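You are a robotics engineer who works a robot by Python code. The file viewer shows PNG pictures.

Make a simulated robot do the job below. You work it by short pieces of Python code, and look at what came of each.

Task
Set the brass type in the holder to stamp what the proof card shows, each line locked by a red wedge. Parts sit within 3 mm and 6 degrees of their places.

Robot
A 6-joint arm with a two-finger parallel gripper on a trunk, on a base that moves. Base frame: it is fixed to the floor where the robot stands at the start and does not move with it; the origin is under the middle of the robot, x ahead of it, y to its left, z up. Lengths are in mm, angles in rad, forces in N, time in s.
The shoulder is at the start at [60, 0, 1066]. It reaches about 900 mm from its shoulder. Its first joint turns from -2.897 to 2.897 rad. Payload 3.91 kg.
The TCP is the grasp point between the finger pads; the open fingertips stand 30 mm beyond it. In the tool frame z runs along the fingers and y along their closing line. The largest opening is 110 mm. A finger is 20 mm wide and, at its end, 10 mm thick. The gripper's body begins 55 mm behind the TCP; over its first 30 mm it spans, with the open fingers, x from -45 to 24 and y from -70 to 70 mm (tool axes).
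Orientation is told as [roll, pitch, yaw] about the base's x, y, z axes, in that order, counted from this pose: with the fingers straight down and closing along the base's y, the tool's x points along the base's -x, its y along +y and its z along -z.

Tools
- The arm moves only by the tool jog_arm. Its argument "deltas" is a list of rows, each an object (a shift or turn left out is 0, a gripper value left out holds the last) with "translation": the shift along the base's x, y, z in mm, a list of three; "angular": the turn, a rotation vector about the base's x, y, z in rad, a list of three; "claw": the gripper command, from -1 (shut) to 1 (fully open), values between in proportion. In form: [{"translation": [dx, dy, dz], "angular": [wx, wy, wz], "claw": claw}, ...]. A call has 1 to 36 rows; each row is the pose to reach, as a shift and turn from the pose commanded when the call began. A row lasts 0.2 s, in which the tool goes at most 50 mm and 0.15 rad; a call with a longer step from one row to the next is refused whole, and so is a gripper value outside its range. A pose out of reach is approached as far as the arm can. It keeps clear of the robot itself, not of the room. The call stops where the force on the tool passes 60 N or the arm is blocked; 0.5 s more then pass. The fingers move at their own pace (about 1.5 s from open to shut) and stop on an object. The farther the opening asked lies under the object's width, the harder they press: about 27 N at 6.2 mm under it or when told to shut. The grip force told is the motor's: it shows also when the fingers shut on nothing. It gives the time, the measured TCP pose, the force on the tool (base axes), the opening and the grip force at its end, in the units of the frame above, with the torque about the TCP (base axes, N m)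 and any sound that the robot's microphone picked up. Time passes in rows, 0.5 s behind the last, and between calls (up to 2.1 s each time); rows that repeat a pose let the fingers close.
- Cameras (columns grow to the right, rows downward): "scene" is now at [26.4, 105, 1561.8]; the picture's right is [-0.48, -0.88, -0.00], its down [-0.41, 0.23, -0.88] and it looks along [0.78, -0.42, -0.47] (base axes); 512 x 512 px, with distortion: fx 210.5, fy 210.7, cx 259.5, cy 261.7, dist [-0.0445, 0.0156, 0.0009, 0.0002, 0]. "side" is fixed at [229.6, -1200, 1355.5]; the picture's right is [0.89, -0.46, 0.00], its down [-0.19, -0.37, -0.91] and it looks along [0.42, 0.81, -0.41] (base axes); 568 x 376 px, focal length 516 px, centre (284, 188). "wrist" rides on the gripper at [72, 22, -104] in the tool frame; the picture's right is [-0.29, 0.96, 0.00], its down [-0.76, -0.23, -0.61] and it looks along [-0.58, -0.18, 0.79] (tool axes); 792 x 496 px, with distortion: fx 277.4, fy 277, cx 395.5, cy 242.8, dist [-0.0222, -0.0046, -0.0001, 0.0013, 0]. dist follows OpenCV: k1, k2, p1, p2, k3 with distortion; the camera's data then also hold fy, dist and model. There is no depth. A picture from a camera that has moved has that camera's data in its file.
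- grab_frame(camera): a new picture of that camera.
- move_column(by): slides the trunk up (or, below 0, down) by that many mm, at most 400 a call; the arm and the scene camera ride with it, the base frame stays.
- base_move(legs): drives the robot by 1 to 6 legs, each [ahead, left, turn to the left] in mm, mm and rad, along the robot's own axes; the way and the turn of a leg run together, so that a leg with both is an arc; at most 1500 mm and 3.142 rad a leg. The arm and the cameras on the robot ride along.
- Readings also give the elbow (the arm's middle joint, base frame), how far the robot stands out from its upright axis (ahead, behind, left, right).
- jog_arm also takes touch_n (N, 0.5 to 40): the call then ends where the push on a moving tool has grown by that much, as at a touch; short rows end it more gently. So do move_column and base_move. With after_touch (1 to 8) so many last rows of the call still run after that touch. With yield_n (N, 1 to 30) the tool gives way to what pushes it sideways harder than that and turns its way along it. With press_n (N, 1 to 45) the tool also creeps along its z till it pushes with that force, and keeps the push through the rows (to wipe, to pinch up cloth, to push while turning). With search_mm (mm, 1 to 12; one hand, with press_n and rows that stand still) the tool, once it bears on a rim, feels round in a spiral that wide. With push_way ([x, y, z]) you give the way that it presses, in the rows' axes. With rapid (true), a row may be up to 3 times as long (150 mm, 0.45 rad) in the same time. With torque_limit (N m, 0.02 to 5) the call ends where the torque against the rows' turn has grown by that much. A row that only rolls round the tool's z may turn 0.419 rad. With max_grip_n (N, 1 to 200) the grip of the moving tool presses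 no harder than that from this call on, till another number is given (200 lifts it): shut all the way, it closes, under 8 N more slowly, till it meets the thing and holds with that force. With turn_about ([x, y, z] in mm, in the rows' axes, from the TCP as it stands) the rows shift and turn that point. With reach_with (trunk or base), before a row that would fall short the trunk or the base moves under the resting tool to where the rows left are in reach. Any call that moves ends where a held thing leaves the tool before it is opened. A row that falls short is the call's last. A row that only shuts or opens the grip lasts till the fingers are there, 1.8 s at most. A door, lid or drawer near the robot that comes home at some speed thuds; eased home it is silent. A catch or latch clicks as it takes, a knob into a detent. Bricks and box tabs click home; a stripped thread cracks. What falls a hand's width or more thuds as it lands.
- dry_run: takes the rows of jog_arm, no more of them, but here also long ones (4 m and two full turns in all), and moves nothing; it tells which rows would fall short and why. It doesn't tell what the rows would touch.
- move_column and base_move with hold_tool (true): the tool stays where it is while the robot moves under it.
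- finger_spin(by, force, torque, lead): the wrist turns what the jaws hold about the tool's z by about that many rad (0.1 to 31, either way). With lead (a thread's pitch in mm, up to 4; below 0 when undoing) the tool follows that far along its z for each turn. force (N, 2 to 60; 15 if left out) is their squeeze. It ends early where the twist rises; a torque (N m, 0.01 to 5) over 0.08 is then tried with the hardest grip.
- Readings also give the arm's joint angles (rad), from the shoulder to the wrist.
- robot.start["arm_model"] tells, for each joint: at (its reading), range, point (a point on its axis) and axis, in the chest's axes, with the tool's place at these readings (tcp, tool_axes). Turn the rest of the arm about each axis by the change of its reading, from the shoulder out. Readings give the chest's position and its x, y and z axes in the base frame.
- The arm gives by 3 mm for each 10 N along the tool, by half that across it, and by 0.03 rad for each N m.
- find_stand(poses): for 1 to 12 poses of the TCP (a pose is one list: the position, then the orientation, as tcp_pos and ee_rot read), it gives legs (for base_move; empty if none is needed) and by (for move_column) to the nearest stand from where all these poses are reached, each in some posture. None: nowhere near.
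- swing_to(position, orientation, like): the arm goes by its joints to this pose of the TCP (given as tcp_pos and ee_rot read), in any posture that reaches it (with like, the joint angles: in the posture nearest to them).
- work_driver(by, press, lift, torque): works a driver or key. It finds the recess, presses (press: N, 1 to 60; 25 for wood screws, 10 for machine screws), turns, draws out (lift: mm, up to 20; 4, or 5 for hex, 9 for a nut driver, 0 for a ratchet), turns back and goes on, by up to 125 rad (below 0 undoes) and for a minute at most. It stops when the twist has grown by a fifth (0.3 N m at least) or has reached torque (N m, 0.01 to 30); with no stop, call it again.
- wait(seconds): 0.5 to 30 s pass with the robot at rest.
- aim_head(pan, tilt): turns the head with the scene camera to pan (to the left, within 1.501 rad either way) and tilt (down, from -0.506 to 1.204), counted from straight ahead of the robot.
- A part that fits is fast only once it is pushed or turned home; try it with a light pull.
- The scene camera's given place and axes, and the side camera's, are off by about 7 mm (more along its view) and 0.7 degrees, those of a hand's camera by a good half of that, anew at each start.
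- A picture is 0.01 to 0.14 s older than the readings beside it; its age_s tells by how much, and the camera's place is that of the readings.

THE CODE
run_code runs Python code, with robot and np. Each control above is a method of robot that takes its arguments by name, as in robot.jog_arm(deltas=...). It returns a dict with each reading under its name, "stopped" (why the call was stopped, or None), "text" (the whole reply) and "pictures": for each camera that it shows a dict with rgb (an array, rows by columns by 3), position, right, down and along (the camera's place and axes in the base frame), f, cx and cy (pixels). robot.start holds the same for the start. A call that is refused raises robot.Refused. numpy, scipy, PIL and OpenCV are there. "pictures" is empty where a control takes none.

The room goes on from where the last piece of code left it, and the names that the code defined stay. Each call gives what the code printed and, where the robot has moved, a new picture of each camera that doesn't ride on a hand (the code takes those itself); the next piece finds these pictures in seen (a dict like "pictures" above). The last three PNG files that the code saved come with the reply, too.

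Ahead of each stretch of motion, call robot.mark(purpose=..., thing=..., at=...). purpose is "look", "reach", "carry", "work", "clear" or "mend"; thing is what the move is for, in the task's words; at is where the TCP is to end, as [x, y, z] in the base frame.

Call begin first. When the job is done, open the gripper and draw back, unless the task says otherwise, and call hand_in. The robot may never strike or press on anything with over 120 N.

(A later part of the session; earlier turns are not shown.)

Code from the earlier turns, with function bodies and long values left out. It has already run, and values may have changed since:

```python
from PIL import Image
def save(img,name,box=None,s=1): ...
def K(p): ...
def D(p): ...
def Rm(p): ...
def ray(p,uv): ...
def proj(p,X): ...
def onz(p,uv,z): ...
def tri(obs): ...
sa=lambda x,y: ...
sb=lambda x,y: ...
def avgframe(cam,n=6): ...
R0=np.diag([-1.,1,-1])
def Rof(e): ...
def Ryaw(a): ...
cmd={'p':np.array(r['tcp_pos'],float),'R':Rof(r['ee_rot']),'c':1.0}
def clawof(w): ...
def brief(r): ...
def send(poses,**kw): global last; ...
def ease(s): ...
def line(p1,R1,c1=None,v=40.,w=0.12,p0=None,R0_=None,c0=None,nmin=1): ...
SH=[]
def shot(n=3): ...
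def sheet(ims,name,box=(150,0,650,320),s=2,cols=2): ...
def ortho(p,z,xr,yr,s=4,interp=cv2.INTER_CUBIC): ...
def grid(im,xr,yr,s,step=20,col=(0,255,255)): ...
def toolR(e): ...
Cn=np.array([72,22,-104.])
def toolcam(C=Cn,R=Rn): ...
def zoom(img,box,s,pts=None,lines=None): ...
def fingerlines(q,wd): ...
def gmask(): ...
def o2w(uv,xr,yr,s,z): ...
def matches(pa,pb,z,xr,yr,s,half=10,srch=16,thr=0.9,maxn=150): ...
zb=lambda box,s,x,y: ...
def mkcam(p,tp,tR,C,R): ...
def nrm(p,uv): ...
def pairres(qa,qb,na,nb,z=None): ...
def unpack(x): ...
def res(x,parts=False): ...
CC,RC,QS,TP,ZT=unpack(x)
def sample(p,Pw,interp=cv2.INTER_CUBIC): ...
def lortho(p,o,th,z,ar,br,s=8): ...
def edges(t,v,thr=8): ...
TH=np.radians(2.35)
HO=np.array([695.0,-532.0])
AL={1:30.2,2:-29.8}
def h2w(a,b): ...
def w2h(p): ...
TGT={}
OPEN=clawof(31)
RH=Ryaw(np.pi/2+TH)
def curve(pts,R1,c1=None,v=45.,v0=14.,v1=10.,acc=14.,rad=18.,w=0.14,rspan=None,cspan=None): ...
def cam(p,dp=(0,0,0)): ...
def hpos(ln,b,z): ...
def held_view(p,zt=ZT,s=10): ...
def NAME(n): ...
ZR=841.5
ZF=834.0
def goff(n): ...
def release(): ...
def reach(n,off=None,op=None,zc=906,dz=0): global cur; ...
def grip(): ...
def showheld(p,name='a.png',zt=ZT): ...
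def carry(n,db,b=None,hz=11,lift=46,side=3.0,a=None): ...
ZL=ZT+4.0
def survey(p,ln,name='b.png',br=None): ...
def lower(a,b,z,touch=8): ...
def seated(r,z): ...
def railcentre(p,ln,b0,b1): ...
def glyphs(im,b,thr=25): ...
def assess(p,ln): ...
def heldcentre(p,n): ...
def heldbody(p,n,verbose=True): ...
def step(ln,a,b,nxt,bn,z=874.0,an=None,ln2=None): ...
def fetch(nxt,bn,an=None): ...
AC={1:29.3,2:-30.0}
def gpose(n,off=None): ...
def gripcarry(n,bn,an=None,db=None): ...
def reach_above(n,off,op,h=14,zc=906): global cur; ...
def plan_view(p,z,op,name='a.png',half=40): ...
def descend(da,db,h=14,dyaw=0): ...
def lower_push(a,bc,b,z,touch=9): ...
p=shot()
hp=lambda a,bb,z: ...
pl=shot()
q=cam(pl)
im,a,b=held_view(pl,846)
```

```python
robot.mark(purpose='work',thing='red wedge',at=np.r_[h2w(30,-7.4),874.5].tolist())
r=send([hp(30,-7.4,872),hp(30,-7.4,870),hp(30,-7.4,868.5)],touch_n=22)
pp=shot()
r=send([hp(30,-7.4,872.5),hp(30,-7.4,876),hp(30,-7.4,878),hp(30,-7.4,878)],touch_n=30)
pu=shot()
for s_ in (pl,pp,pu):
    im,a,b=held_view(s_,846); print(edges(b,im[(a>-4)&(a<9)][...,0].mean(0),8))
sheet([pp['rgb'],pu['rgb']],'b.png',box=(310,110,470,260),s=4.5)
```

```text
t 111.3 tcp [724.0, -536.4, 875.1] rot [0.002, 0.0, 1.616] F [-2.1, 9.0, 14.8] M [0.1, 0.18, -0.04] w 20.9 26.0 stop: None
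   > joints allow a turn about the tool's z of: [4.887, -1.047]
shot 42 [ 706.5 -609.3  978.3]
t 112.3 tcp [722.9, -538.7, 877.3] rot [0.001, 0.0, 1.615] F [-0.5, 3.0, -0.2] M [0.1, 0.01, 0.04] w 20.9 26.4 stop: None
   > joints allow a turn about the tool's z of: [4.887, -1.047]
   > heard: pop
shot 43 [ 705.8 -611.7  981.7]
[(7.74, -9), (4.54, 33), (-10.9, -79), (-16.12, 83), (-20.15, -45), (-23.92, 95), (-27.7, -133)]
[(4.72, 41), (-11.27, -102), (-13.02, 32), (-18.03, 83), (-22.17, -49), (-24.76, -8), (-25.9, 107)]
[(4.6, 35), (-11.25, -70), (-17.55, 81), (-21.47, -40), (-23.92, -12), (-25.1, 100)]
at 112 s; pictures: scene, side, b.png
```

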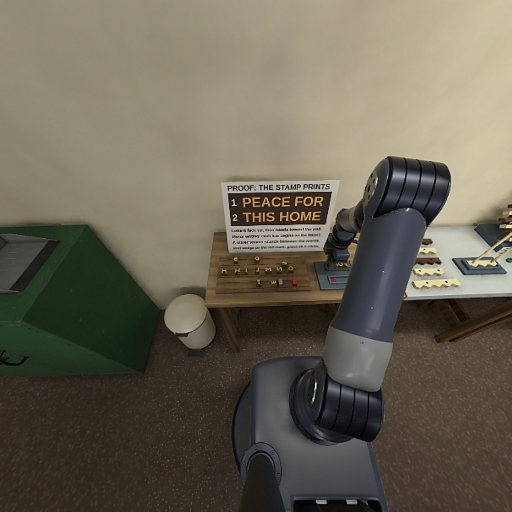

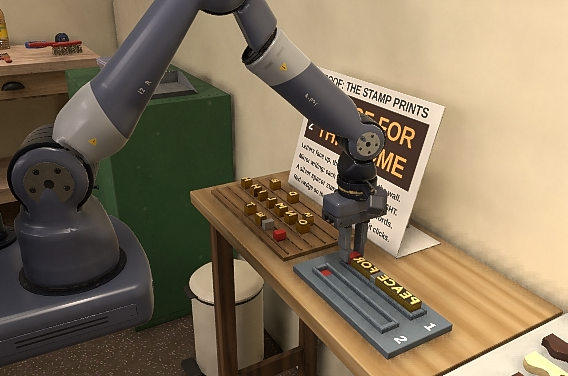

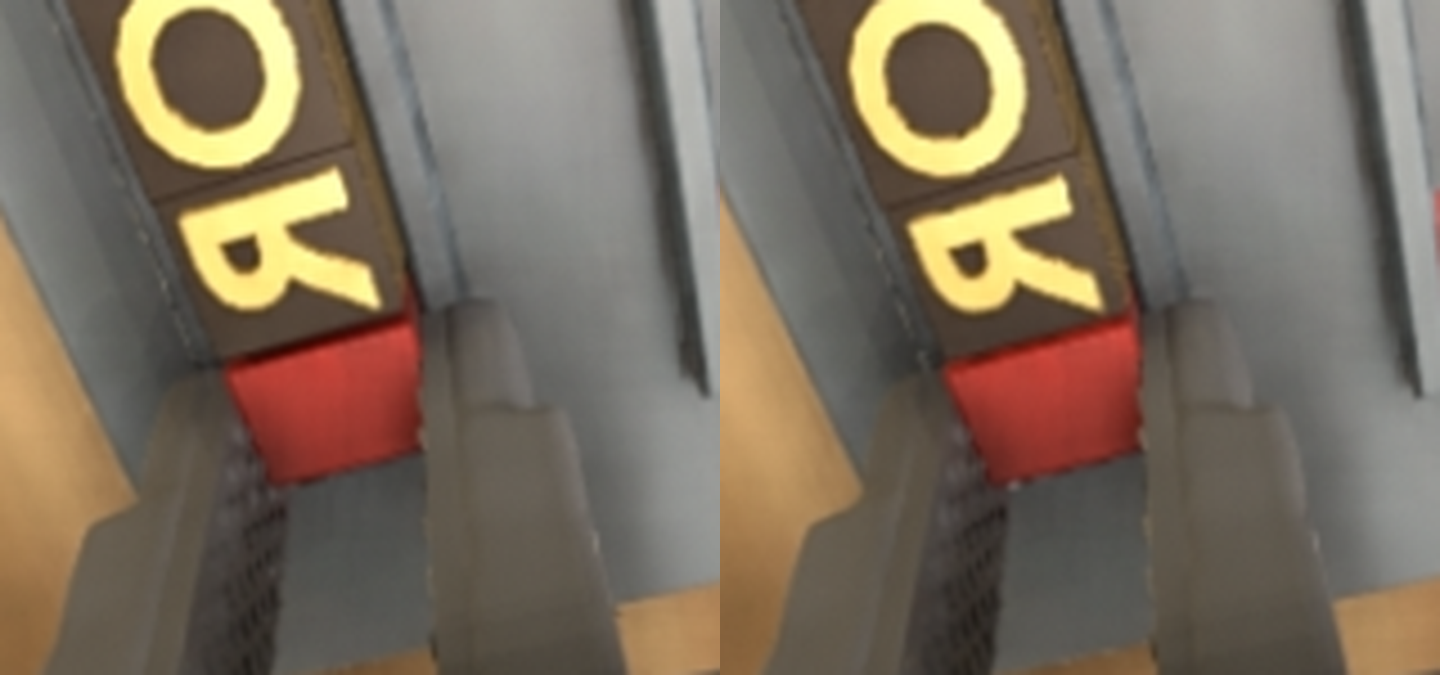

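```python
def regpose(p,ref,z=ZF+0.5):
    """camera shift (a,b,z) of picture p against ref, from the holder's plain edges"""
    pass
for i in (40,41,42,43):
    s_=SH[i]; rd=(s_['tcp']+s_['position']-s_['cmd']['R']@R0@Cn)/2
    dz=rd[2]-s_['cmd']['p'][2]; q=cam(s_,(0,0,dz)); print(i,'cmd',w2h(s_['cmd']['p']),s_['cmd']['p'][2],'read',w2h(rd),rd[2])
    im,a,b=lortho(q,HO,TH,ZR,(-55,20),(-32,-24)); print('   rails',[e for e in edges(a,im[...,2].mean(1),30)])
    im,a,b=lortho(q,HO,TH,ZR,(-36,-24),(-25,15)); print('   end2',edges(b,im[...,1].mean(0),15))
    im,a,b=lortho(q,HO,TH,ZF+.5,(-36,-24),(-25,15)); print('   red2',edges(b,im[...,1].mean(0),15))
    im,a,b=lortho(q,HO,TH,ZL,(20,39),(-85,-15)); print('   glyphs',glyphs(im,b,100))
    im,a,b=held_view(s_,846); print('   held',edges(b,im[(a>-4)&(a<9)][...,0].mean(0),8)[:4],edges(b,im[(a>-4)&(a<9)][...,1].mean(0),8)[:3])
im,a,b=lortho(QS[2],HO,TH,ZR,(-50,50),(-25,15),10); Image.fromarray(im).save('a.png')
```

```text
40 cmd [29.9 -6.3] 885.8 read [29.478 -7.594] 885.75
   rails [(17.73, 70), (-9.62, -37), (-13.0, 81), (-16.85, -44), (-36.82, -43), (-37.89, -40), (-41.53, 87)]
   end2 [(7.79, 21), (2.35, -53), (0.31, -29), (-2.96, 44), (-17.86, 44)]
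   red2 [(11.7, 21), (6.0, -49), (3.87, -28), (0.44, 42), (-15.15, 43)]
   glyphs [(-35.73, -156), (-39.05, 185), (-57.49, -175), (-60.89, 197), (-72.27, -199), (-74.33, 184)]
   held [(5.61, 14), (4.18, 25), (-10.99, -28), (-15.41, -31)] [(5.02, -28), (-10.8, -23), (-16.17, 16)]
41 cmd [30.  -7.4] 874.0 read [29.813 -7.958] 875.4
   rails [(17.39, 65), (-9.97, -37), (-13.52, 88), (-17.31, -42), (-37.21, -39), (-38.27, -56), (-40.5, 32), (-42.14, 89)]
   end2 [(7.0, 18), (1.71, -61), (-0.35, -33), (-3.98, 39), (-18.96, 41)]
   red2 [(11.2, 16), (5.65, -57), (3.5, -33), (-0.32, 37), (-16.07, 40)]
   glyphs [(-36.58, -144), (-39.96, 171), (-58.32, -187), (-61.91, 199), (-73.3, -214), (-75.4, 188)]
   held [(7.74, -9), (4.54, 33), (-10.9, -79), (-16.12, 83)] [(7.77, -9), (5.37, -11), (-10.79, -23)]
42 cmd [30.  -7.4] 868.5 read [29.558 -5.646] 874.7
   rails [(17.69, 69), (-9.71, -40), (-13.26, 92), (-17.08, -45), (-36.82, -34), (-37.97, -70), (-40.14, 32), (-41.86, 94), (-45.53, -31)]
   end2 [(4.73, 24), (-0.57, -63), (-2.66, -32), (-6.23, 44), (-21.12, 50)]
   red2 [(8.84, 22), (3.29, -60), (1.08, -30), (-2.66, 42), (-18.31, 49)]
   glyphs [(-38.72, -173), (-42.05, 217), (-60.57, -199), (-64.06, 226), (-75.55, -228), (-77.53, 197)]
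   held [(4.72, 41), (-11.27, -102), (-13.02, 32), (-18.03, 83)] [(5.81, -22), (4.2, 8), (-11.18, -56)]
43 cmd [30.  -7.4] 878.0 read [28.562 -7.957] 877.5
   rails [(17.92, 69), (-9.31, -45), (-12.7, 90), (-16.5, -54), (-36.27, -50), (-37.37, -47), (-39.23, 43), (-41.03, 99)]
   end2 [(6.33, 22), (1.09, -66), (-1.01, -30), (-4.52, 41), (-19.3, 45)]
   red2 [(10.44, 21), (4.94, -63), (2.79, -28), (-0.95, 40), (-16.48, 44)]
   glyphs [(-22.43, 101), (-37.09, -147), (-40.32, 185), (-58.53, -193), (-62.03, 210), (-73.35, -220), (-75.31, 203)]
   held [(4.6, 35), (-11.25, -70), (-17.55, 81), (-21.47, -40)] [(5.58, -20), (-11.03, -37), (-12.74, 28)]
at 112 s; pictures: a.png
```

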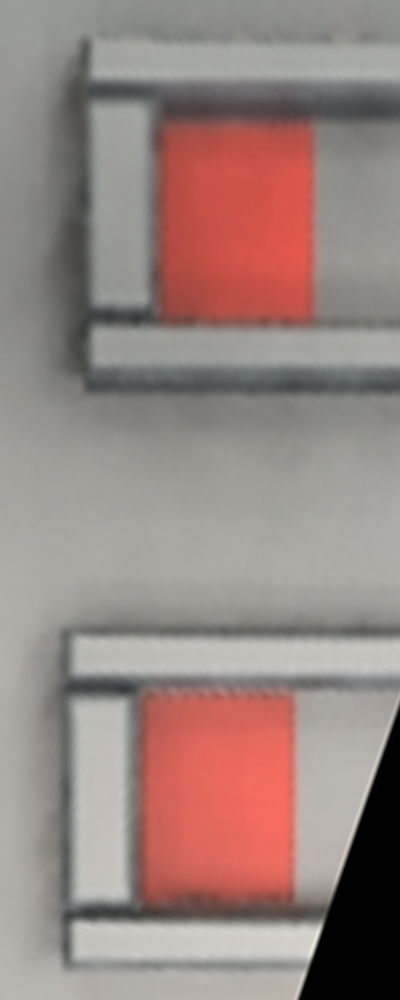

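```python
robot.mark(purpose='mend',thing='red wedge',at=np.r_[h2w(29.9,-5.0),874.5].tolist())
r=send([hp(30,-6.8,881),hp(29.9,-5.6,885),hp(29.9,-5.0,887)])
p=shot()
def wedgeinfo(s_,oth=-30):
    rd=(s_['tcp']+s_['position']-s_['cmd']['R']@R0@Cn)/2
    dz=rd[2]-s_['cmd']['p'][2]; q=cam(s_,(0,0,dz)); ta,tb=w2h(s_['cmd']['p']); print('cmd',ta.round(2),tb.round(2),s_['cmd']['p'][2],'read',w2h(rd),rd[2])
    im,a,b=lortho(q,HO,TH,ZR,(-55,20),(-32,-24)); print('   rails',[e for e in edges(a,im[...,2].mean(1),30)])
    im,a,b=lortho(q,HO,TH,ZR,(oth-6,oth+6),(-25,15)); print('   other end, from TCP',edges(b-tb,im[...,1].mean(0),15))
    im,a,b=lortho(q,HO,TH,ZL,(-oth-10,-oth+9),(-75,-15)); print('   glyphs from TCP',glyphs(im,b-tb,100))
    im,a,b=held_view(s_,846); print('   held',edges(b,im[(a>-4)&(a<9)][...,0].mean(0),8)[:5],edges(b,im[(a>-4)&(a<9)][...,1].mean(0),8)[:4])
wedgeinfo(SH[42]); wedgeinfo(p)
sheet([SH[40]['rgb'],p['rgb']],'b.png',box=(310,110,470,260),s=4.5)
```

```text
t 113.2 tcp [724.3, -537.1, 886.0] rot [-0.001, 0.002, 1.617] F [-0.4, 0.4, -0.2] M [0.01, 0.0, 0.02] w 20.9 26.2 stop: None
   > joints allow a turn about the tool's z of: [4.887, -1.047]
shot 44 [ 705.5 -608.9  990.3]
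cmd 30.0 -7.4 868.5 read [29.558 -5.646] 874.7
   rails [(17.69, 69), (-9.71, -40), (-13.26, 92), (-17.08, -45), (-36.82, -34), (-37.97, -70), (-40.14, 32), (-41.86, 94), (-45.53, -31)]
   other end, from TCP [(12.13, 24), (6.83, -63), (4.74, -32), (1.17, 44), (-13.72, 50)]
   glyphs from TCP [(-31.32, -173), (-34.65, 217), (-53.17, -199), (-56.66, 226)]
   held [(4.72, 41), (-11.27, -102), (-13.02, 32), (-18.03, 83), (-22.17, -49)] [(5.81, -22), (4.2, 8), (-11.18, -56), (-12.92, 52)]
cmd 29.9 -5.0 887.0 read [29.202 -5.781] 886.15
   rails [(17.64, 74), (-9.63, -40), (-13.0, 88), (-16.83, -53), (-17.75, 31), (-37.81, -53), (-39.7, 34), (-41.54, 89)]
   other end, from TCP [(12.54, 21), (7.07, -58), (5.09, -33), (1.93, 48), (-12.95, 46)]
   glyphs from TCP [(-30.93, -167), (-34.25, 181), (-52.55, -196), (-56.03, 208), (-67.38, -203), (-69.34, 193)]
   held [(5.6, 15), (4.18, 27), (-10.99, -29), (-14.03, -14), (-16.62, -28)] [(5.02, -28), (-10.81, -24), (-17.64, 31), (-22.24, 71)]
at 113 s; pictures: scene, side, b.png
```

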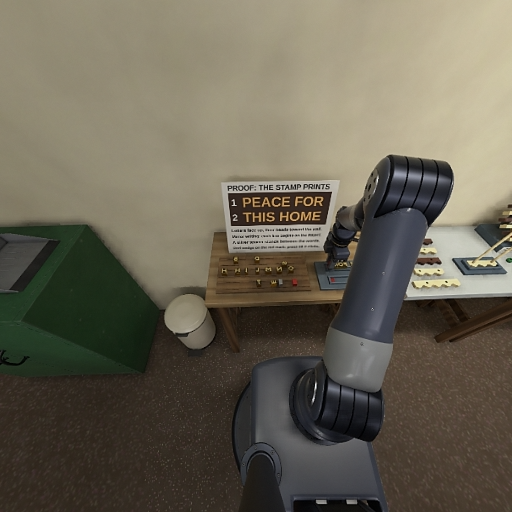

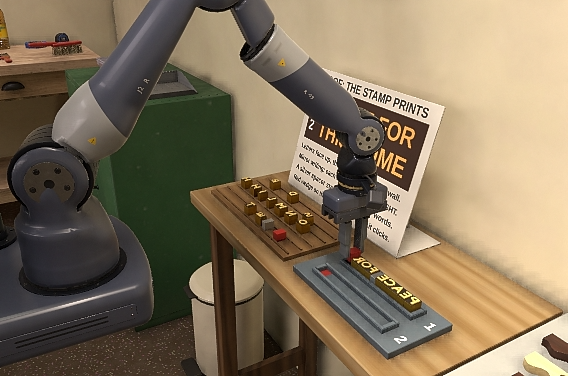

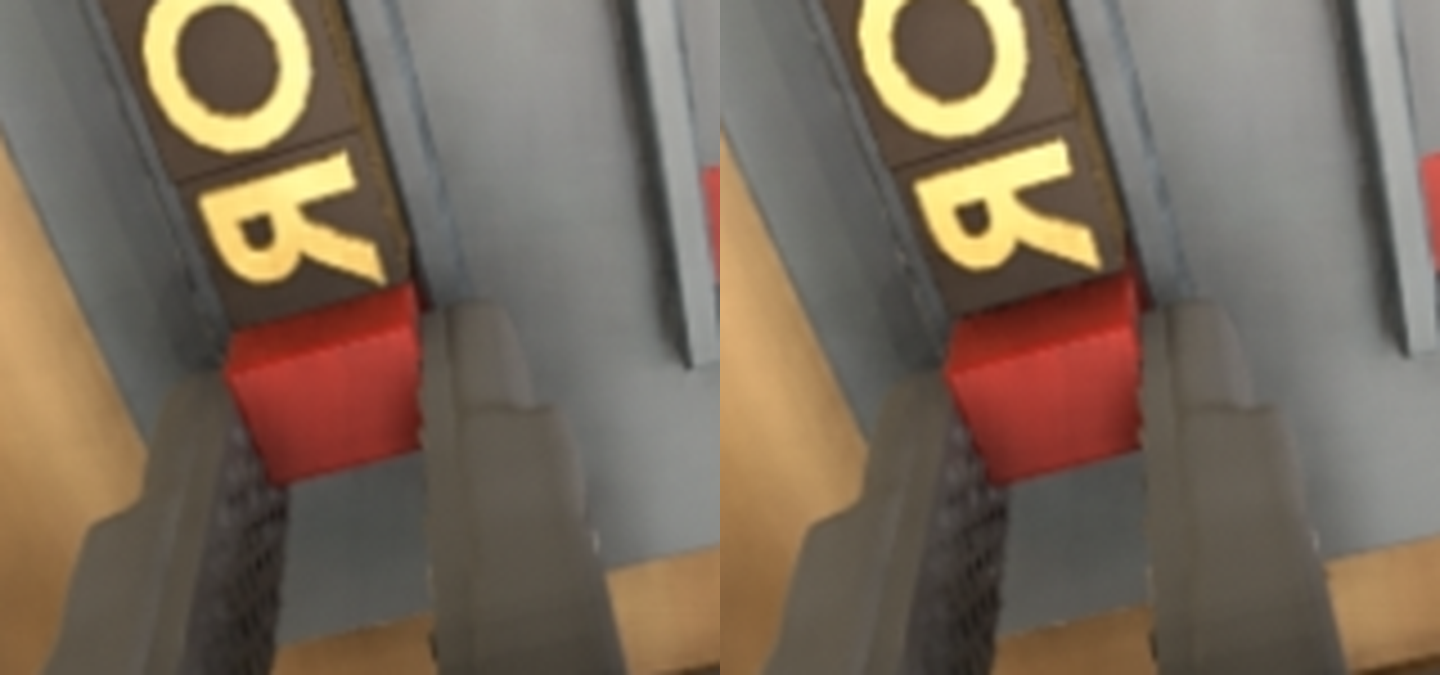

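```python
robot.mark(purpose='work',thing='red wedge',at=np.r_[h2w(29.9,-4.8),874.5].tolist())
r=send([hp(29.9,-4.8,883.5),hp(29.9,-4.8,880),hp(29.9,-4.8,877),hp(29.9,-4.8,874.5),hp(29.9,-4.8,872),hp(29.9,-4.8,869.5),hp(29.9,-4.8,867),hp(29.9,-4.8,866),hp(29.9,-4.8,866)],touch_n=32)
p=shot(); wedgeinfo(p)
sheet([SH[42]['rgb'],p['rgb']],'b.png',box=(310,110,470,260),s=4.5)
```

```text
t 115.2 tcp [723.8, -536.0, 873.8] rot [-0.003, 0.004, 1.615] F [-1.8, 1.4, 19.1] M [0.0, 0.12, -0.01] w 20.9 27.2 stop: None
   > joints allow a turn about the tool's z of: [4.887, -1.047]
   > heard: snap
shot 45 [ 706.9 -608.5  977.9]
cmd 29.9 -4.8 866.0 read [29.682 -5.051] 873.8499999999999
   rails [(17.52, 68), (-9.81, -42), (-13.29, 87), (-17.07, -49), (-36.89, -41), (-37.95, -58), (-40.15, 33), (-41.78, 96)]
   other end, from TCP [(11.79, 22), (6.52, -62), (4.43, -30), (0.91, 43), (-13.94, 48)]
   glyphs from TCP [(-31.73, -161), (-35.07, 193), (-53.41, -190), (-56.92, 223), (-68.24, -220), (-69.94, 100)]
   held [(4.68, 42), (-11.25, -95), (-13.13, 30), (-18.24, 81), (-22.25, -48)] [(5.82, -24), (4.24, 9), (-11.16, -52), (-13.04, 47)]
at 115 s; pictures: scene, side, b.png
```

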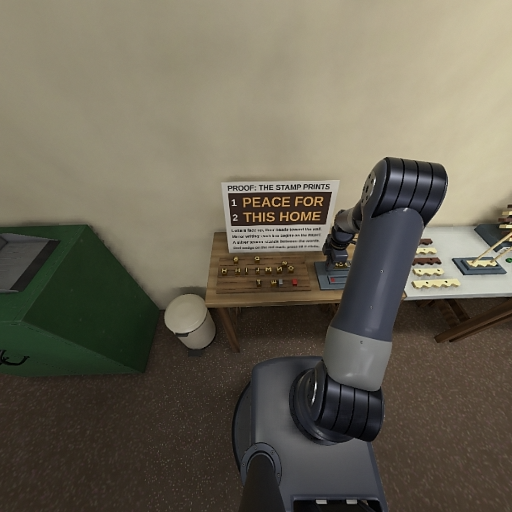

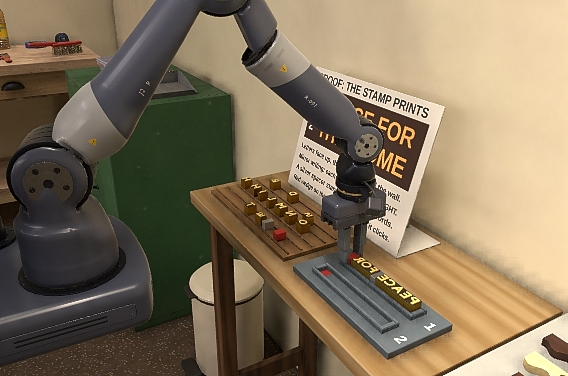

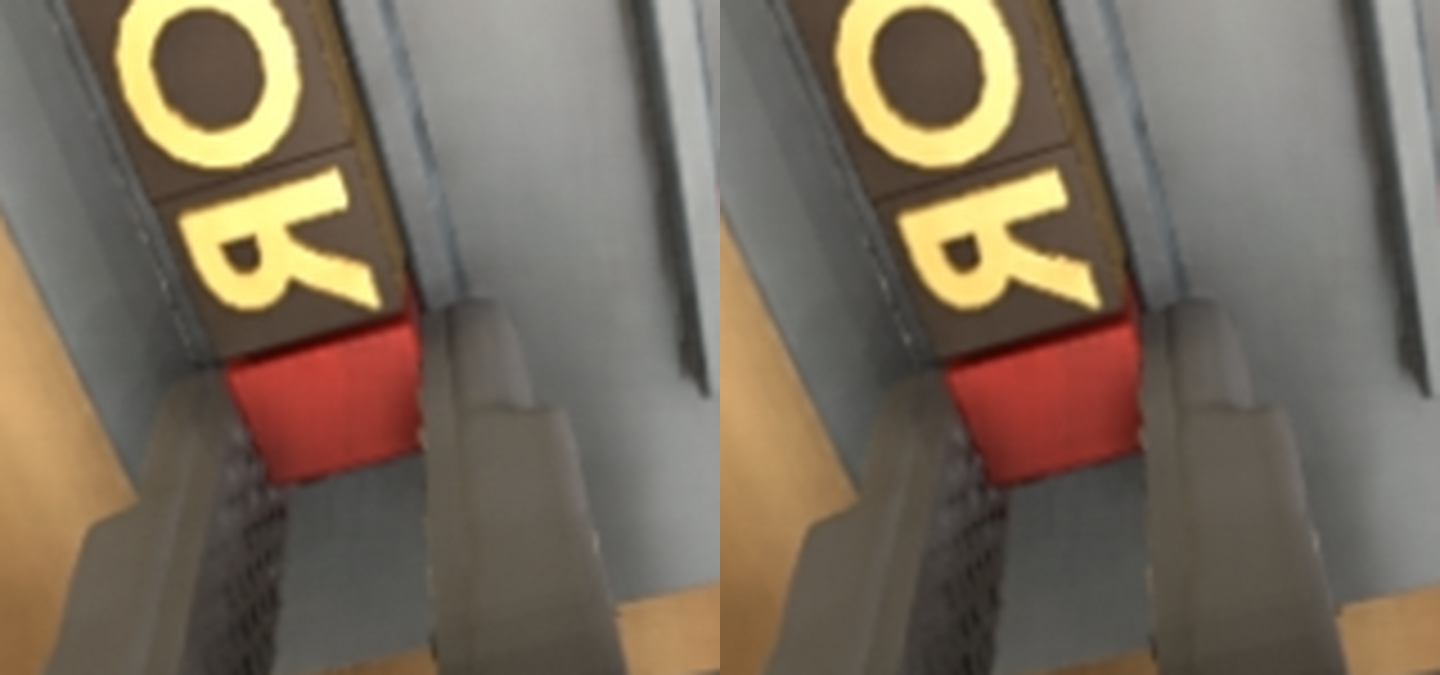

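```python
r=send([hp(29.8,-4.7,870),hp(29.8,-4.7,873.5),hp(29.8,-4.7,875.2),hp(29.8,-4.7,875.6),hp(29.8,-4.7,875.6),hp(29.8,-4.7,875.6)])
p=shot(); wedgeinfo(p)
```

```text
t 116.5 tcp [724.5, -537.0, 877.4] rot [-0.001, 0.002, 1.617] F [0.0, 1.4, -0.3] M [0.02, -0.04, 0.0] w 20.9 26.4 stop: None
   > mean force: [0.55, 0.97, -2.23]
   > joints allow a turn about the tool's z of: [4.887, -1.047]
   > heard: pop
shot 46 [ 705.  -609.3  980.6]
cmd 29.8 -4.7 875.6 read [29.046 -5.925] 877.0
   rails [(17.65, 70), (-9.83, -43), (-13.21, 86), (-17.03, -53), (-36.75, -48), (-38.02, -46), (-39.89, 46), (-41.7, 87)]
   other end, from TCP [(12.65, 24), (7.36, -59), (5.3, -30), (1.78, 43), (-13.13, 49)]
   glyphs from TCP [(-30.81, -168), (-34.24, 215), (-52.65, -192), (-56.11, 214), (-67.51, -220), (-69.5, 199)]
   held [(5.25, 20), (4.27, 28), (-11.24, -93), (-13.64, 21), (-18.56, 81)] [(5.05, -22), (-11.16, -51), (-13.59, 39), (-18.59, 78)]
at 117 s; pictures: scene, side
```

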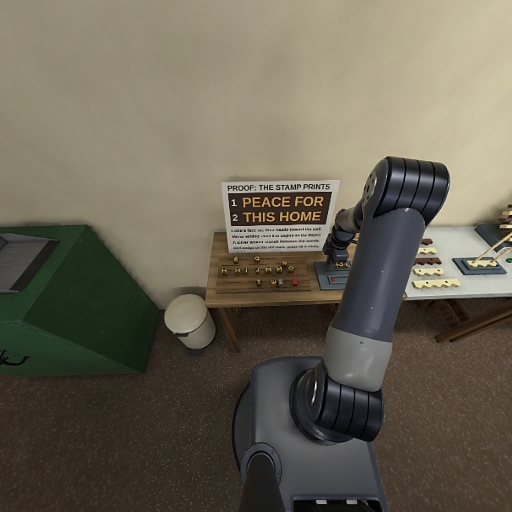

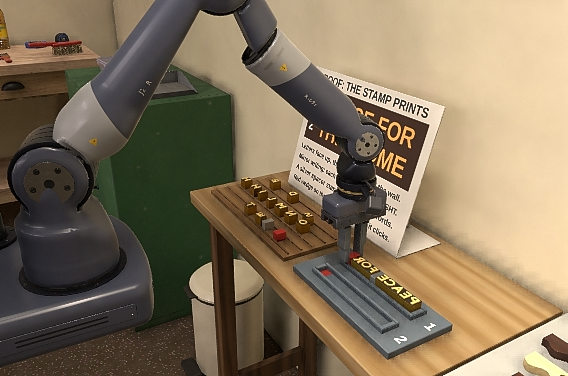

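```python
robot.mark(purpose='mend',thing='red wedge',at=np.r_[h2w(29.8,-4.5),874.5].tolist())
A_,B_=29.8,-4.5
r=send([hp(A_,B_,880),hp(A_,B_,885),hp(A_,B_,886.5),hp(A_,B_,884),hp(A_,B_,880),hp(A_,B_,876.5),hp(A_,B_,873.5),hp(A_,B_,870),hp(A_,B_,866.5),hp(A_,B_,863.5),hp(A_,B_,862),hp(A_,B_,862)],touch_n=38)
p=shot(); wedgeinfo(p)
robot.mark(purpose='work',thing='red wedge',at=np.r_[h2w(29.8,-4.5),874.5].tolist())
r=send([hp(A_,B_,866),hp(A_,B_,869.5),hp(A_,B_,871.5),hp(A_,B_,872),hp(A_,B_,872),hp(A_,B_,872)])
p=shot(); wedgeinfo(p)
```

```text
t 119.1 tcp [724.3, -535.8, 875.0] rot [-0.004, 0.005, 1.615] F [-3.3, 2.1, 27.7] M [-0.04, 0.09, -0.01] w 20.9 26.7 stop: None
   > joints allow a turn about the tool's z of: [4.887, -1.047]
   > heard: snap
shot 47 [ 705.  -608.2  977.5]
cmd 29.8 -4.5 862.0 read [28.993 -4.772] 874.25
   rails [(17.4, 71), (-10.1, -43), (-13.54, 90), (-17.34, -54), (-37.39, -51), (-38.4, -51), (-40.38, 39), (-42.13, 90)]
   other end, from TCP [(12.23, 22), (6.91, -59), (4.83, -33), (1.3, 43), (-13.68, 49)]
   glyphs from TCP [(-31.6, -175), (-35.0, 205), (-53.38, -194), (-56.88, 226), (-68.28, -224), (-70.15, 181)]
   held [(4.79, 41), (-11.22, -98), (-13.08, 31), (-18.18, 81), (-22.26, -48)] [(5.87, -24), (4.3, 8), (-11.14, -54), (-12.99, 49)]
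t 120.4 tcp [724.3, -535.9, 875.0] rot [-0.002, 0.003, 1.615] F [-0.7, 0.0, 3.2] M [-0.04, -0.06, -0.03] w 20.9 26.7 stop: None
   > mean force: [-0.97, 0.13, 3.36]
   > joints allow a turn about the tool's z of: [4.887, -1.047]
shot 48 [ 705.2 -608.5  977.4]
cmd 29.8 -4.5 872.0 read [29.085 -4.976] 874.2
   rails [(17.42, 68), (-10.06, -42), (-13.53, 84), (-17.32, -50), (-37.32, -47), (-38.34, -51), (-40.36, 35), (-42.09, 90)]
   other end, from TCP [(12.14, 21), (6.83, -61), (4.79, -30), (1.2, 42), (-13.73, 47)]
   glyphs from TCP [(-31.62, -162), (-34.88, 186), (-53.34, -185), (-56.82, 224), (-68.21, -217), (-70.13, 178)]
   held [(4.84, 39), (-11.22, -95), (-13.03, 30), (-18.06, 80), (-22.17, -48)] [(5.92, -22), (-11.14, -52), (-12.93, 48), (-18.07, 74)]
at 120 s; pictures: scene, side
```

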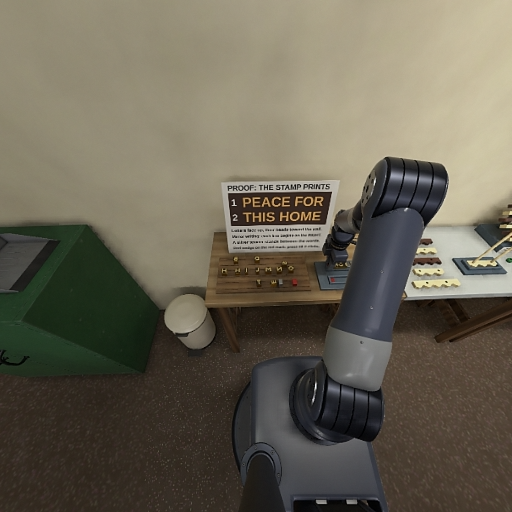

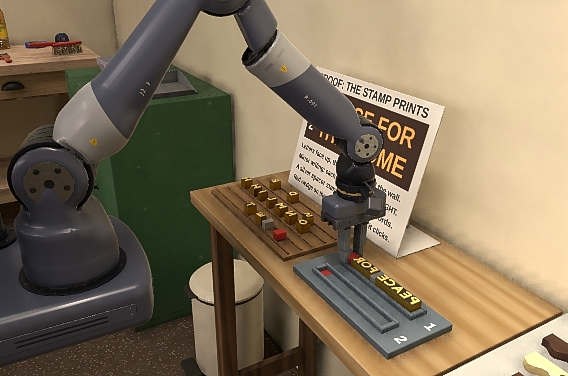

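```python
r=send([hp(29.7,B_,873.0),hp(29.7,B_,873.7),hp(29.7,B_,874.1),hp(29.7,B_,874.1),hp(29.7,B_,874.1)])
p=shot(); wedgeinfo(p)
```

```text
t 121.5 tcp [724.3, -535.9, 875.0] rot [-0.002, 0.003, 1.615] F [0.6, 0.1, -1.5] M [-0.06, -0.1, -0.06] w 20.9 26.8 stop: None
   > mean force: [0.01, -0.33, -1.61]
   > joints allow a turn about the tool's z of: [4.887, -1.047]
shot 49 [ 706.  -608.8  977.6]
cmd 29.7 -4.5 874.1 read [29.479 -5.142] 874.3
   rails [(17.33, 69), (-10.17, -43), (-13.63, 86), (-17.43, -52), (-37.46, -45), (-38.46, -55), (-40.51, 36), (-42.22, 93)]
   other end, from TCP [(12.19, 22), (6.89, -62), (4.84, -30), (1.24, 42), (-13.68, 48)]
   glyphs from TCP [(-31.59, -164), (-34.83, 198), (-53.33, -195), (-56.81, 228), (-68.21, -220), (-70.13, 182)]
   held [(4.84, 40), (-11.22, -97), (-13.02, 32), (-18.06, 80), (-22.17, -48)] [(5.9, -23), (-11.13, -53), (-12.92, 50), (-18.07, 75)]
at 122 s; pictures: scene, side
```

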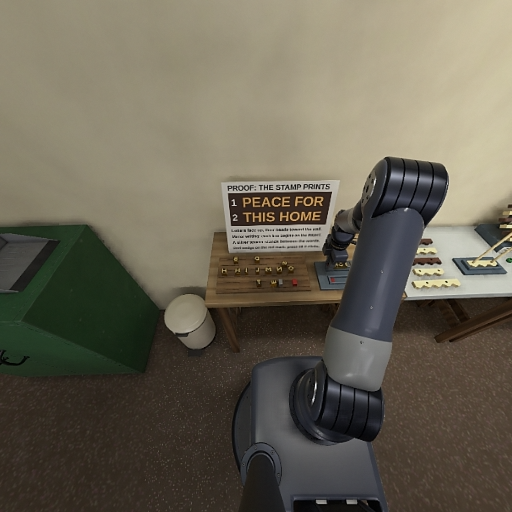

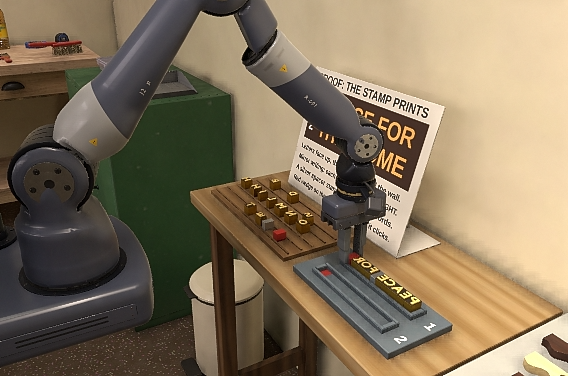

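```python
cur='W1'
robot.mark(purpose='clear',thing='red wedge',at=(cmd['p']+[0,0,20]).tolist())
r=send([(np.r_[h2w(29.7,B_),873.4],RH,OPEN)])
AC[2]=-29.8
reach('T'); grip(); pg=shot(); db=heldbody(pg,'T'); showheld(pg,'b.png')
TGT['T']=(2,-170.5); carry('T',db); p=shot(); assess(p,2); print('held centre',round(heldbody(p,'T'),2))
for a0 in (30,-30):
    im,a,b=lortho(cam(p),HO,TH,ZR,(a0-4,a0+4),(-200,-165)); print(a0,edges(b,im[...,2].mean(0),10))
im,a,b=lortho(cam(p),HO,TH,ZR,(-55,55),(-185,-181)); print(edges(a,im[...,2].mean(1),14))
```

```text
t 122.1 tcp [724.2, -535.8, 874.5] rot [-0.002, 0.003, 1.615] F [-0.3, 0.1, 0.0] M [-0.02, 0.02, 0.02] w 30.7 0.1 stop: None
   > joints allow a turn about the tool's z of: [4.887, -1.047]
t 124.5 tcp [646.1, -252.2, 871.5] rot [-0.002, -0.001, 1.691] F [0.1, 0.2, -0.4] M [0.04, -0.01, 0.0] w 30.7 0.0 stop: None
   > joints allow a turn about the tool's z of: [4.189, -1.571]
t 125.1 tcp [645.6, -252.5, 872.0] rot [-0.002, -0.001, 1.691] F [0.1, 0.0, 0.8] M [0.0, 0.02, 0.02] w 21.4 18.1 stop: None
   > mean force: [-0.32, -0.39, -0.15]
   > joints allow a turn about the tool's z of: [4.189, -1.571]
shot 50 [ 632.5 -327.5  975.6]
held body (0.31000000000000016, 5.26, -12.85)
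held edges (8.9, 10.2) [(10.75, -8), (5.21, -27), (-12.76, 43), (-14.61, -22), (-16.22, 8), (-17.48, 12), (-18.38, 6), (-19.08, 8), (-26.45, 7)]
held edges (-3, 8) [(5.22, -25), (3.91, 8), (-1.14, 80), (-4.54, -53), (-10.95, -14), (-12.86, 35), (-18.83, -7), (-20.15, 12), (-22.67, 6)]
t 128.9 tcp [672.5, -697.8, 884.0] rot [-0.002, -0.003, 1.611] F [0.2, -0.4, 0.0] M [0.03, 0.0, 0.02] w 21.8 26.7 stop: None
   > joints allow a turn about the tool's z of: [5.236, -0.698]
shot 51 [ 653.7 -770.9  989.4]
cmd a,b -29.80 -164.10 pose error by readings (a,b,z) [ 0.63  -0.767 -1.1  ]
Traceback (most recent call last):
  File "code48", line 7, in <module>
    TGT['T']=(2,-170.5); carry('T',db); p=shot(); assess(p,2); print('held centre',round(heldbody(p,'T'),2))
                                                  ~~~~~~^^^^^
  File "code26", line 17, in assess
    print('channel centre',[round(railcentre(p,ln,tb-k-8,tb-k),2) for k in (20,28)])
                                  ~~~~~~~~~~^^^^^^^^^^^^^^^^^^
  File "code26", line 11, in railcentre
    e=max(e,key=lambda t:t[1]); return e[0]+12.28
ValueError: max() iterable argument is empty
at 129 s; pictures: scene, side, b.png
```

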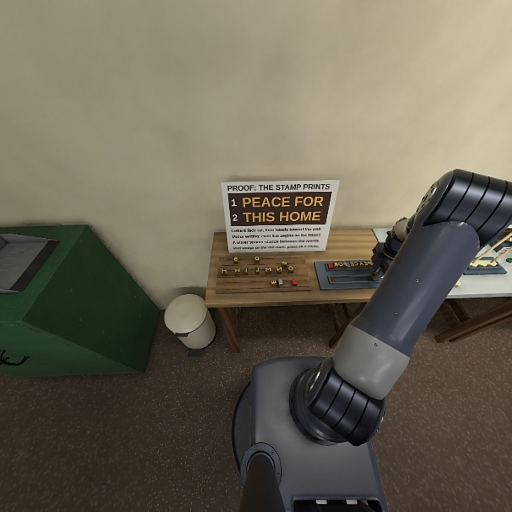

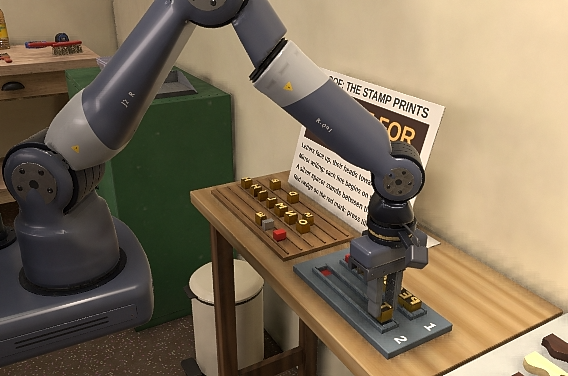

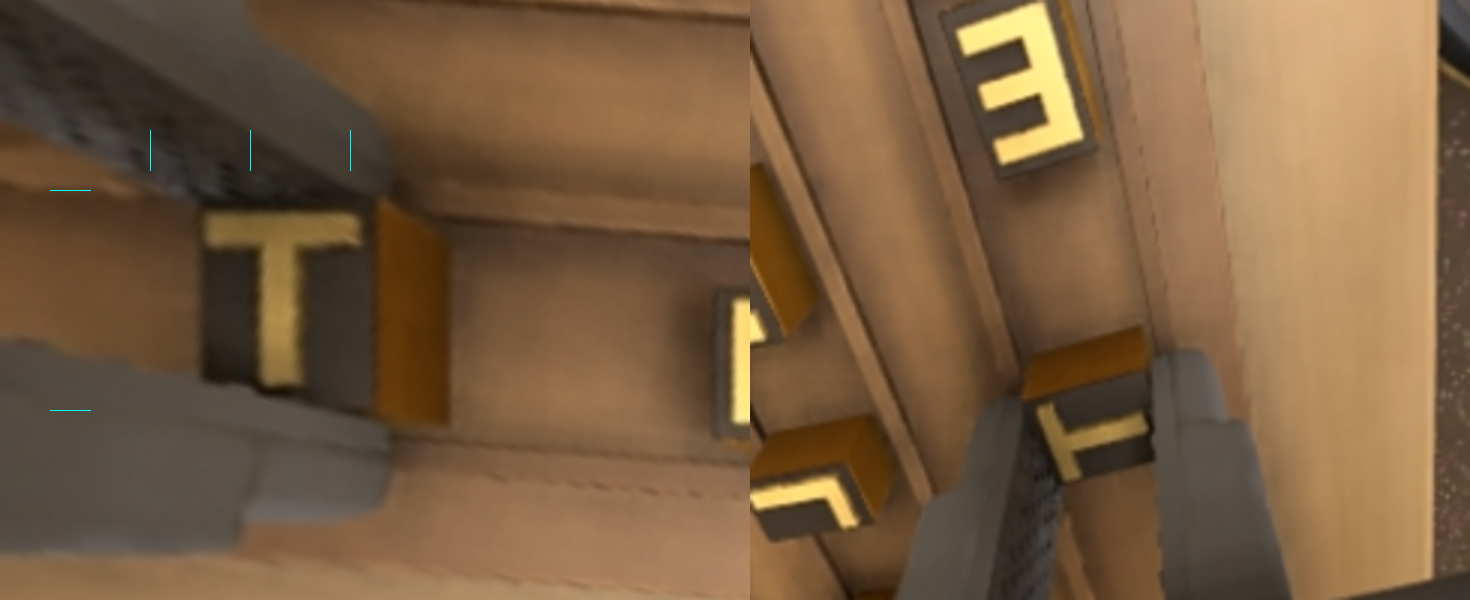

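```python
p=SH[51]; q=cam(p,(0,0,-1.1))
print('held centre',round(heldbody(p,'T'),2))
for a0 in (30,-30):
    im,a,b=lortho(q,HO,TH,ZR,(a0-4,a0+4),(-200,-165)); print(a0,edges(b,im[...,2].mean(0),10))
for br in ((-185,-181),(-179,-176)):
    im,a,b=lortho(q,HO,TH,ZR,(-55,55),br); print(edges(a,im[...,2].mean(1),14))
sheet([p['rgb']],'b.png',box=(200,60,500,300),s=4)
```

```text
held body (0.2900000000000006, 5.31, -12.78)
held centre -3.33
30 [(-165.77, 73), (-167.08, -10), (-170.46, -59), (-178.91, 52), (-185.48, -14), (-186.49, -33), (-188.47, 46)]
-30 [(-165.68, -16), (-175.23, 18), (-181.0, 38), (-188.43, -36), (-190.36, 55)]
[(54.66, 15), (40.32, -43), (38.41, 36), (17.94, -52), (15.91, 45), (11.95, -22), (10.39, -21), (7.45, 28), (-14.9, 23), (-18.81, -46), (-20.75, 52), (-41.31, -59), (-43.27, 83), (-47.79, -20)]
[(40.4, -34), (16.18, 58), (11.89, -14), (10.32, -19), (7.42, 26), (-14.27, 19), (-18.77, -30), (-42.18, -20), (-43.28, 69)]
at 129 s; pictures: b.png
```

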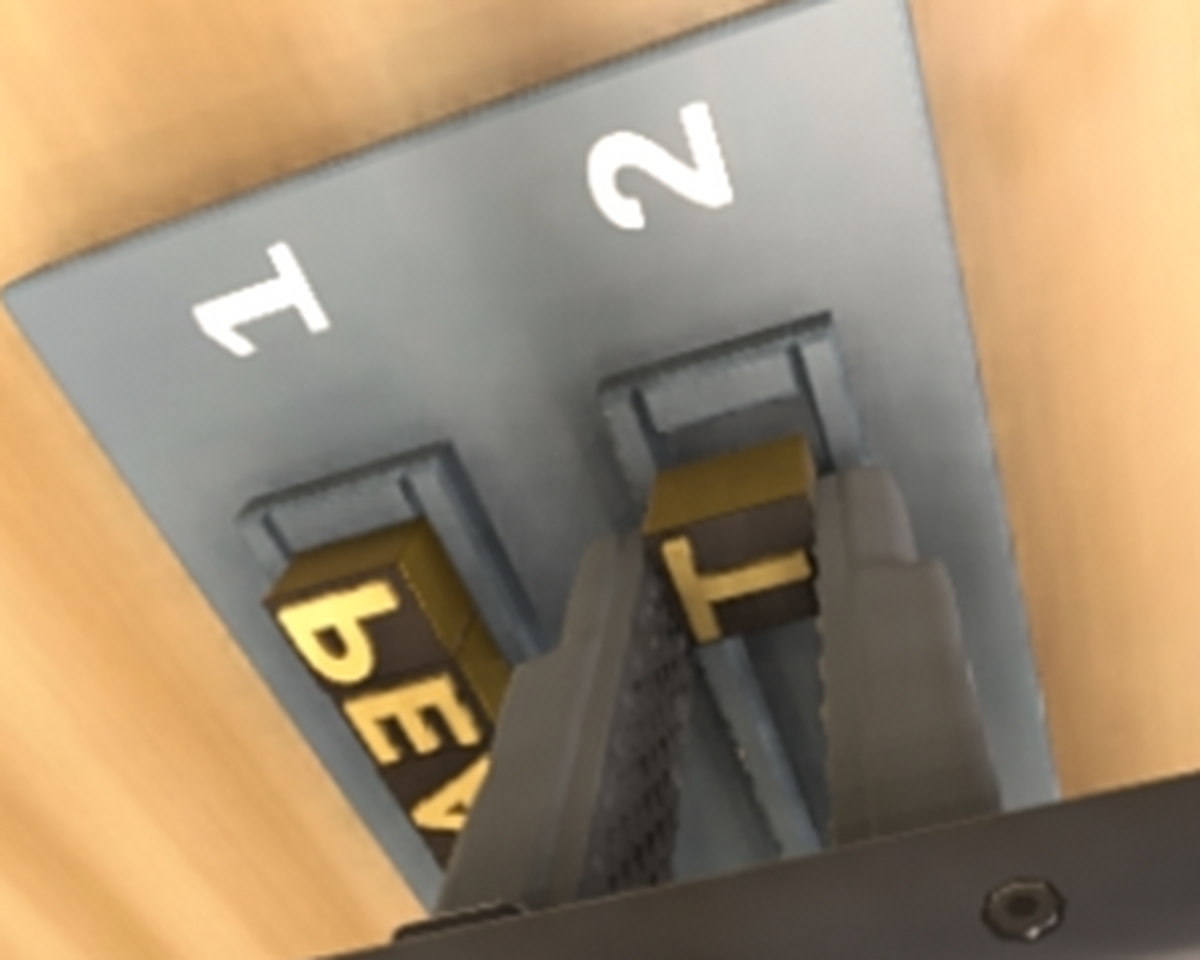

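```python
def railcentre(p,ln,b0,b1):
    b0=max(b0,-186); b1=max(b1,b0+4)
    im,a,b=lortho(cam(p),HO,TH,ZR,(AL[ln]-18,AL[ln]-8),(b0,b1)); e=[t for t in edges(a,im[...,2].mean(1),10) if t[1]>0]
    return max(e,key=lambda t:t[1])[0]+12.28 if e else float('nan')
AC[2]=-30.5
step(2,-31.0,-167.1,'H1',-151.3,z=875.8)
```

```text
t 130.4 tcp [671.7, -700.1, 876.7] rot [-0.002, -0.003, 1.611] F [0.4, 0.3, -1.2] M [0.01, 0.0, 0.01] w 21.8 26.6 stop: None
   > joints allow a turn about the tool's z of: [5.236, -0.698]
seated True
shot 52 [ 652.1 -773.   979.7]
placed [(-161.14, -25), (-162.3, 39), (-167.98, 57), (-170.67, -42), (-177.53, -90), (-186.22, 48), (-193.16, -39), (-195.15, 52), (-210.18, 130), (-219.78, -116), (-225.05, -37), (-225.99, -47)]
t 131.0 tcp [671.2, -700.6, 877.2] rot [0.0, -0.003, 1.611] F [-0.1, -1.0, -0.3] M [0.0, 0.0, -0.01] w 31.5 0.0 stop: None
   > mean force: [0.15, 0.1, -0.25]
   > joints allow a turn about the tool's z of: [5.236, -0.698]
t 135.2 tcp [698.1, -120.1, 872.2] rot [0.0, -0.003, 1.611] F [-0.4, 0.8, -0.1] M [0.03, 0.02, 0.02] w 31.5 0.0 stop: None
   > joints allow a turn about the tool's z of: [4.014, -1.92]
t 136.3 tcp [697.7, -120.4, 872.4] rot [0.0, -0.001, 1.611] F [0.9, -0.2, 0.3] M [0.01, 0.01, 0.0] w 21.4 27.1 stop: None
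   > mean force: [0.0, -0.16, 0.04]
   > joints allow a turn about the tool's z of: [4.014, -1.92]
shot 53 [ 678.4 -193.9  975.3]
held body (0.3599999999999973, 9.12, -11.54)
t 140.5 tcp [669.9, -680.8, 886.4] rot [0.0, -0.001, 1.611] F [0.3, 0.3, -0.6] M [-0.01, -0.01, -0.01] w 21.4 27.1 stop: None
   > joints allow a turn about the tool's z of: [5.061, -0.698]
shot 54 [ 652.1 -753.7  989. ]
cmd a,b -30.50 -147.49 pose error by readings (a,b,z) [-0.067 -0.21  -0.1  ]
channel centre [-30.65, -30.55]
held glyph [(8.86, -27), (8.08, 47), (-5.52, 32), (-9.57, -94), (-11.66, 21), (-18.85, 127), (-24.45, 66), (-26.79, -57)]
held body [(8.07, 53), (4.25, -41), (-4.86, 94), (-9.57, -90), (-11.58, 21), (-18.68, 38), (-24.04, 117), (-27.23, -95)]
line glyphs [(-161.95, 112), (-167.93, 65), (-170.55, -54), (-177.0, -118), (-178.44, -28), (-183.79, 72), (-188.64, -35), (-190.34, -48), (-191.43, 77), (-206.65, 105), (-216.62, -96), (-221.76, -47), (-222.37, -25), (-223.08, 40)]
held body None
held centre -1.2
at 141 s; pictures: scene, side, b.png, a.png
```

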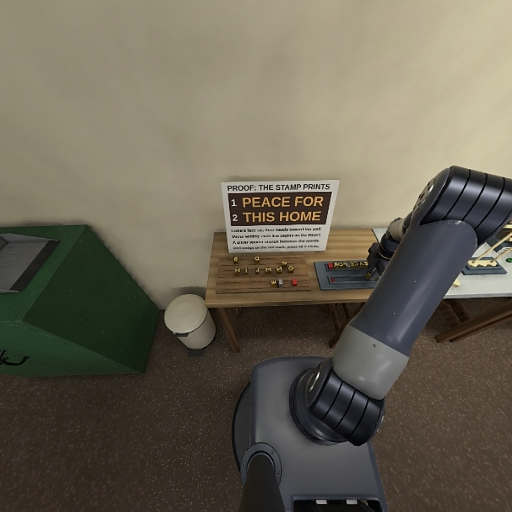

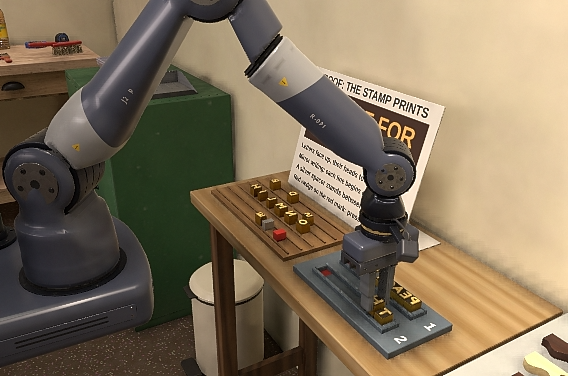

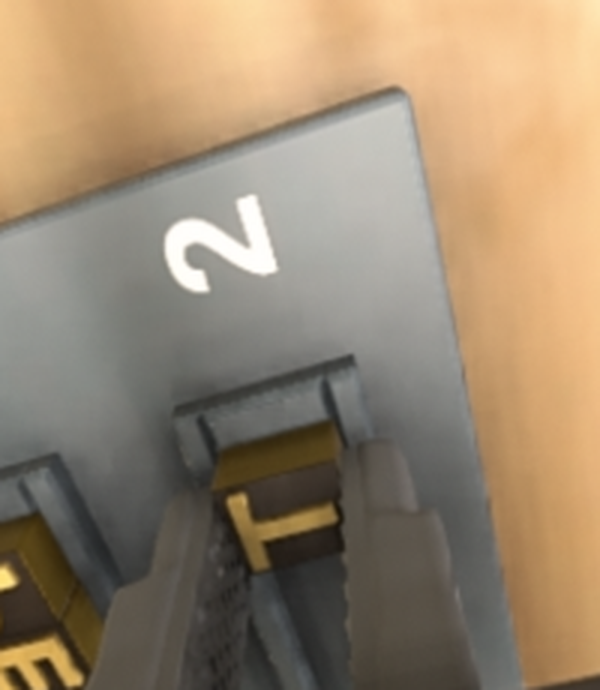

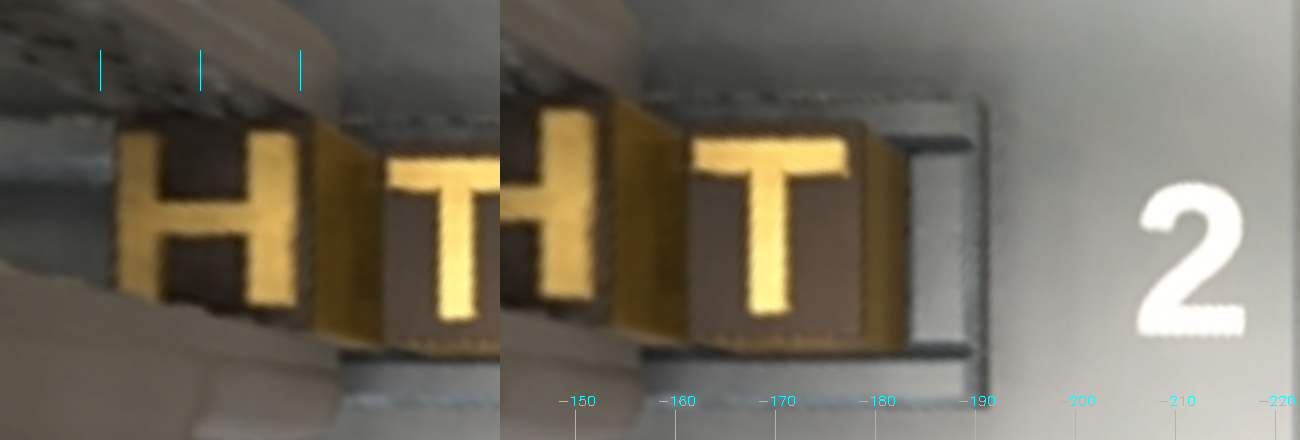

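```python
step(2,-30.6,-150.8,'I',-134.4,z=875.7)
```

```text
t 141.7 tcp [671.2, -684.6, 875.2] rot [0.0, -0.001, 1.611] F [0.1, 0.0, -0.7] M [0.04, -0.01, -0.02] w 21.4 26.3 stop: None
   > joints allow a turn about the tool's z of: [5.061, -0.698]
seated True
shot 55 [ 653.3 -756.9  979.8]
placed [(-142.3, 46), (-155.83, 25), (-159.37, -86), (-162.73, 151), (-168.73, 58), (-171.24, -42), (-177.35, -166), (-184.73, 59), (-189.79, -29), (-191.4, -45), (-192.74, 82), (-207.55, 116)]
t 142.3 tcp [670.3, -684.0, 875.8] rot [0.0, 0.0, 1.612] F [-0.3, -0.2, 0.5] M [0.01, 0.01, 0.0] w 31.3 0.0 stop: None
   > mean force: [0.26, 0.11, -0.56]
   > joints allow a turn about the tool's z of: [5.061, -0.698]
t 146.1 tcp [700.7, -201.5, 872.1] rot [0.0, 0.0, 1.612] F [-0.3, -0.6, 0.6] M [0.0, -0.02, -0.03] w 31.3 0.0 stop: None
   > joints allow a turn about the tool's z of: [4.189, -1.745]
t 147.3 tcp [701.1, -200.9, 872.0] rot [0.0, 0.001, 1.612] F [0.0, -0.8, 0.5] M [0.0, 0.0, -0.04] w 21.4 26.5 stop: None
   > mean force: [0.09, 0.38, -0.01]
   > joints allow a turn about the tool's z of: [4.189, -1.745]
shot 56 [ 681.2 -274.8  976.3]
held body (0.019999999999999934, -0.03, -12.11)
t 151.1 tcp [669.6, -659.2, 887.6] rot [0.0, 0.001, 1.612] F [-0.1, 0.1, -0.6] M [0.01, -0.03, 0.0] w 21.4 27.1 stop: None
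   > joints allow a turn about the tool's z of: [5.061, -0.873]
shot 57 [ 650.8 -732.2  988.6]
cmd a,b -30.50 -125.73 pose error by readings (a,b,z) [ 0.017 -0.405  0.3  ]
channel centre [-30.22, -30.22]
held glyph [(-0.09, -36), (-3.21, 104), (-7.28, -63), (-12.18, 22), (-20.43, 179)]
held body [(-0.08, -15), (-3.15, 118), (-7.13, -76), (-12.16, 24), (-19.11, -17), (-20.41, 150), (-24.08, -101)]
line glyphs [(-141.84, 162), (-158.98, -162), (-162.2, 194), (-176.85, -189), (-178.33, -30), (-180.77, -42), (-181.64, 101), (-186.54, -43), (-188.46, 44), (-203.44, 90)]
held body (0.02999999999999972, -0.08, -12.15)
held centre -5.71
at 151 s; pictures: scene, side, b.png, a.png
```

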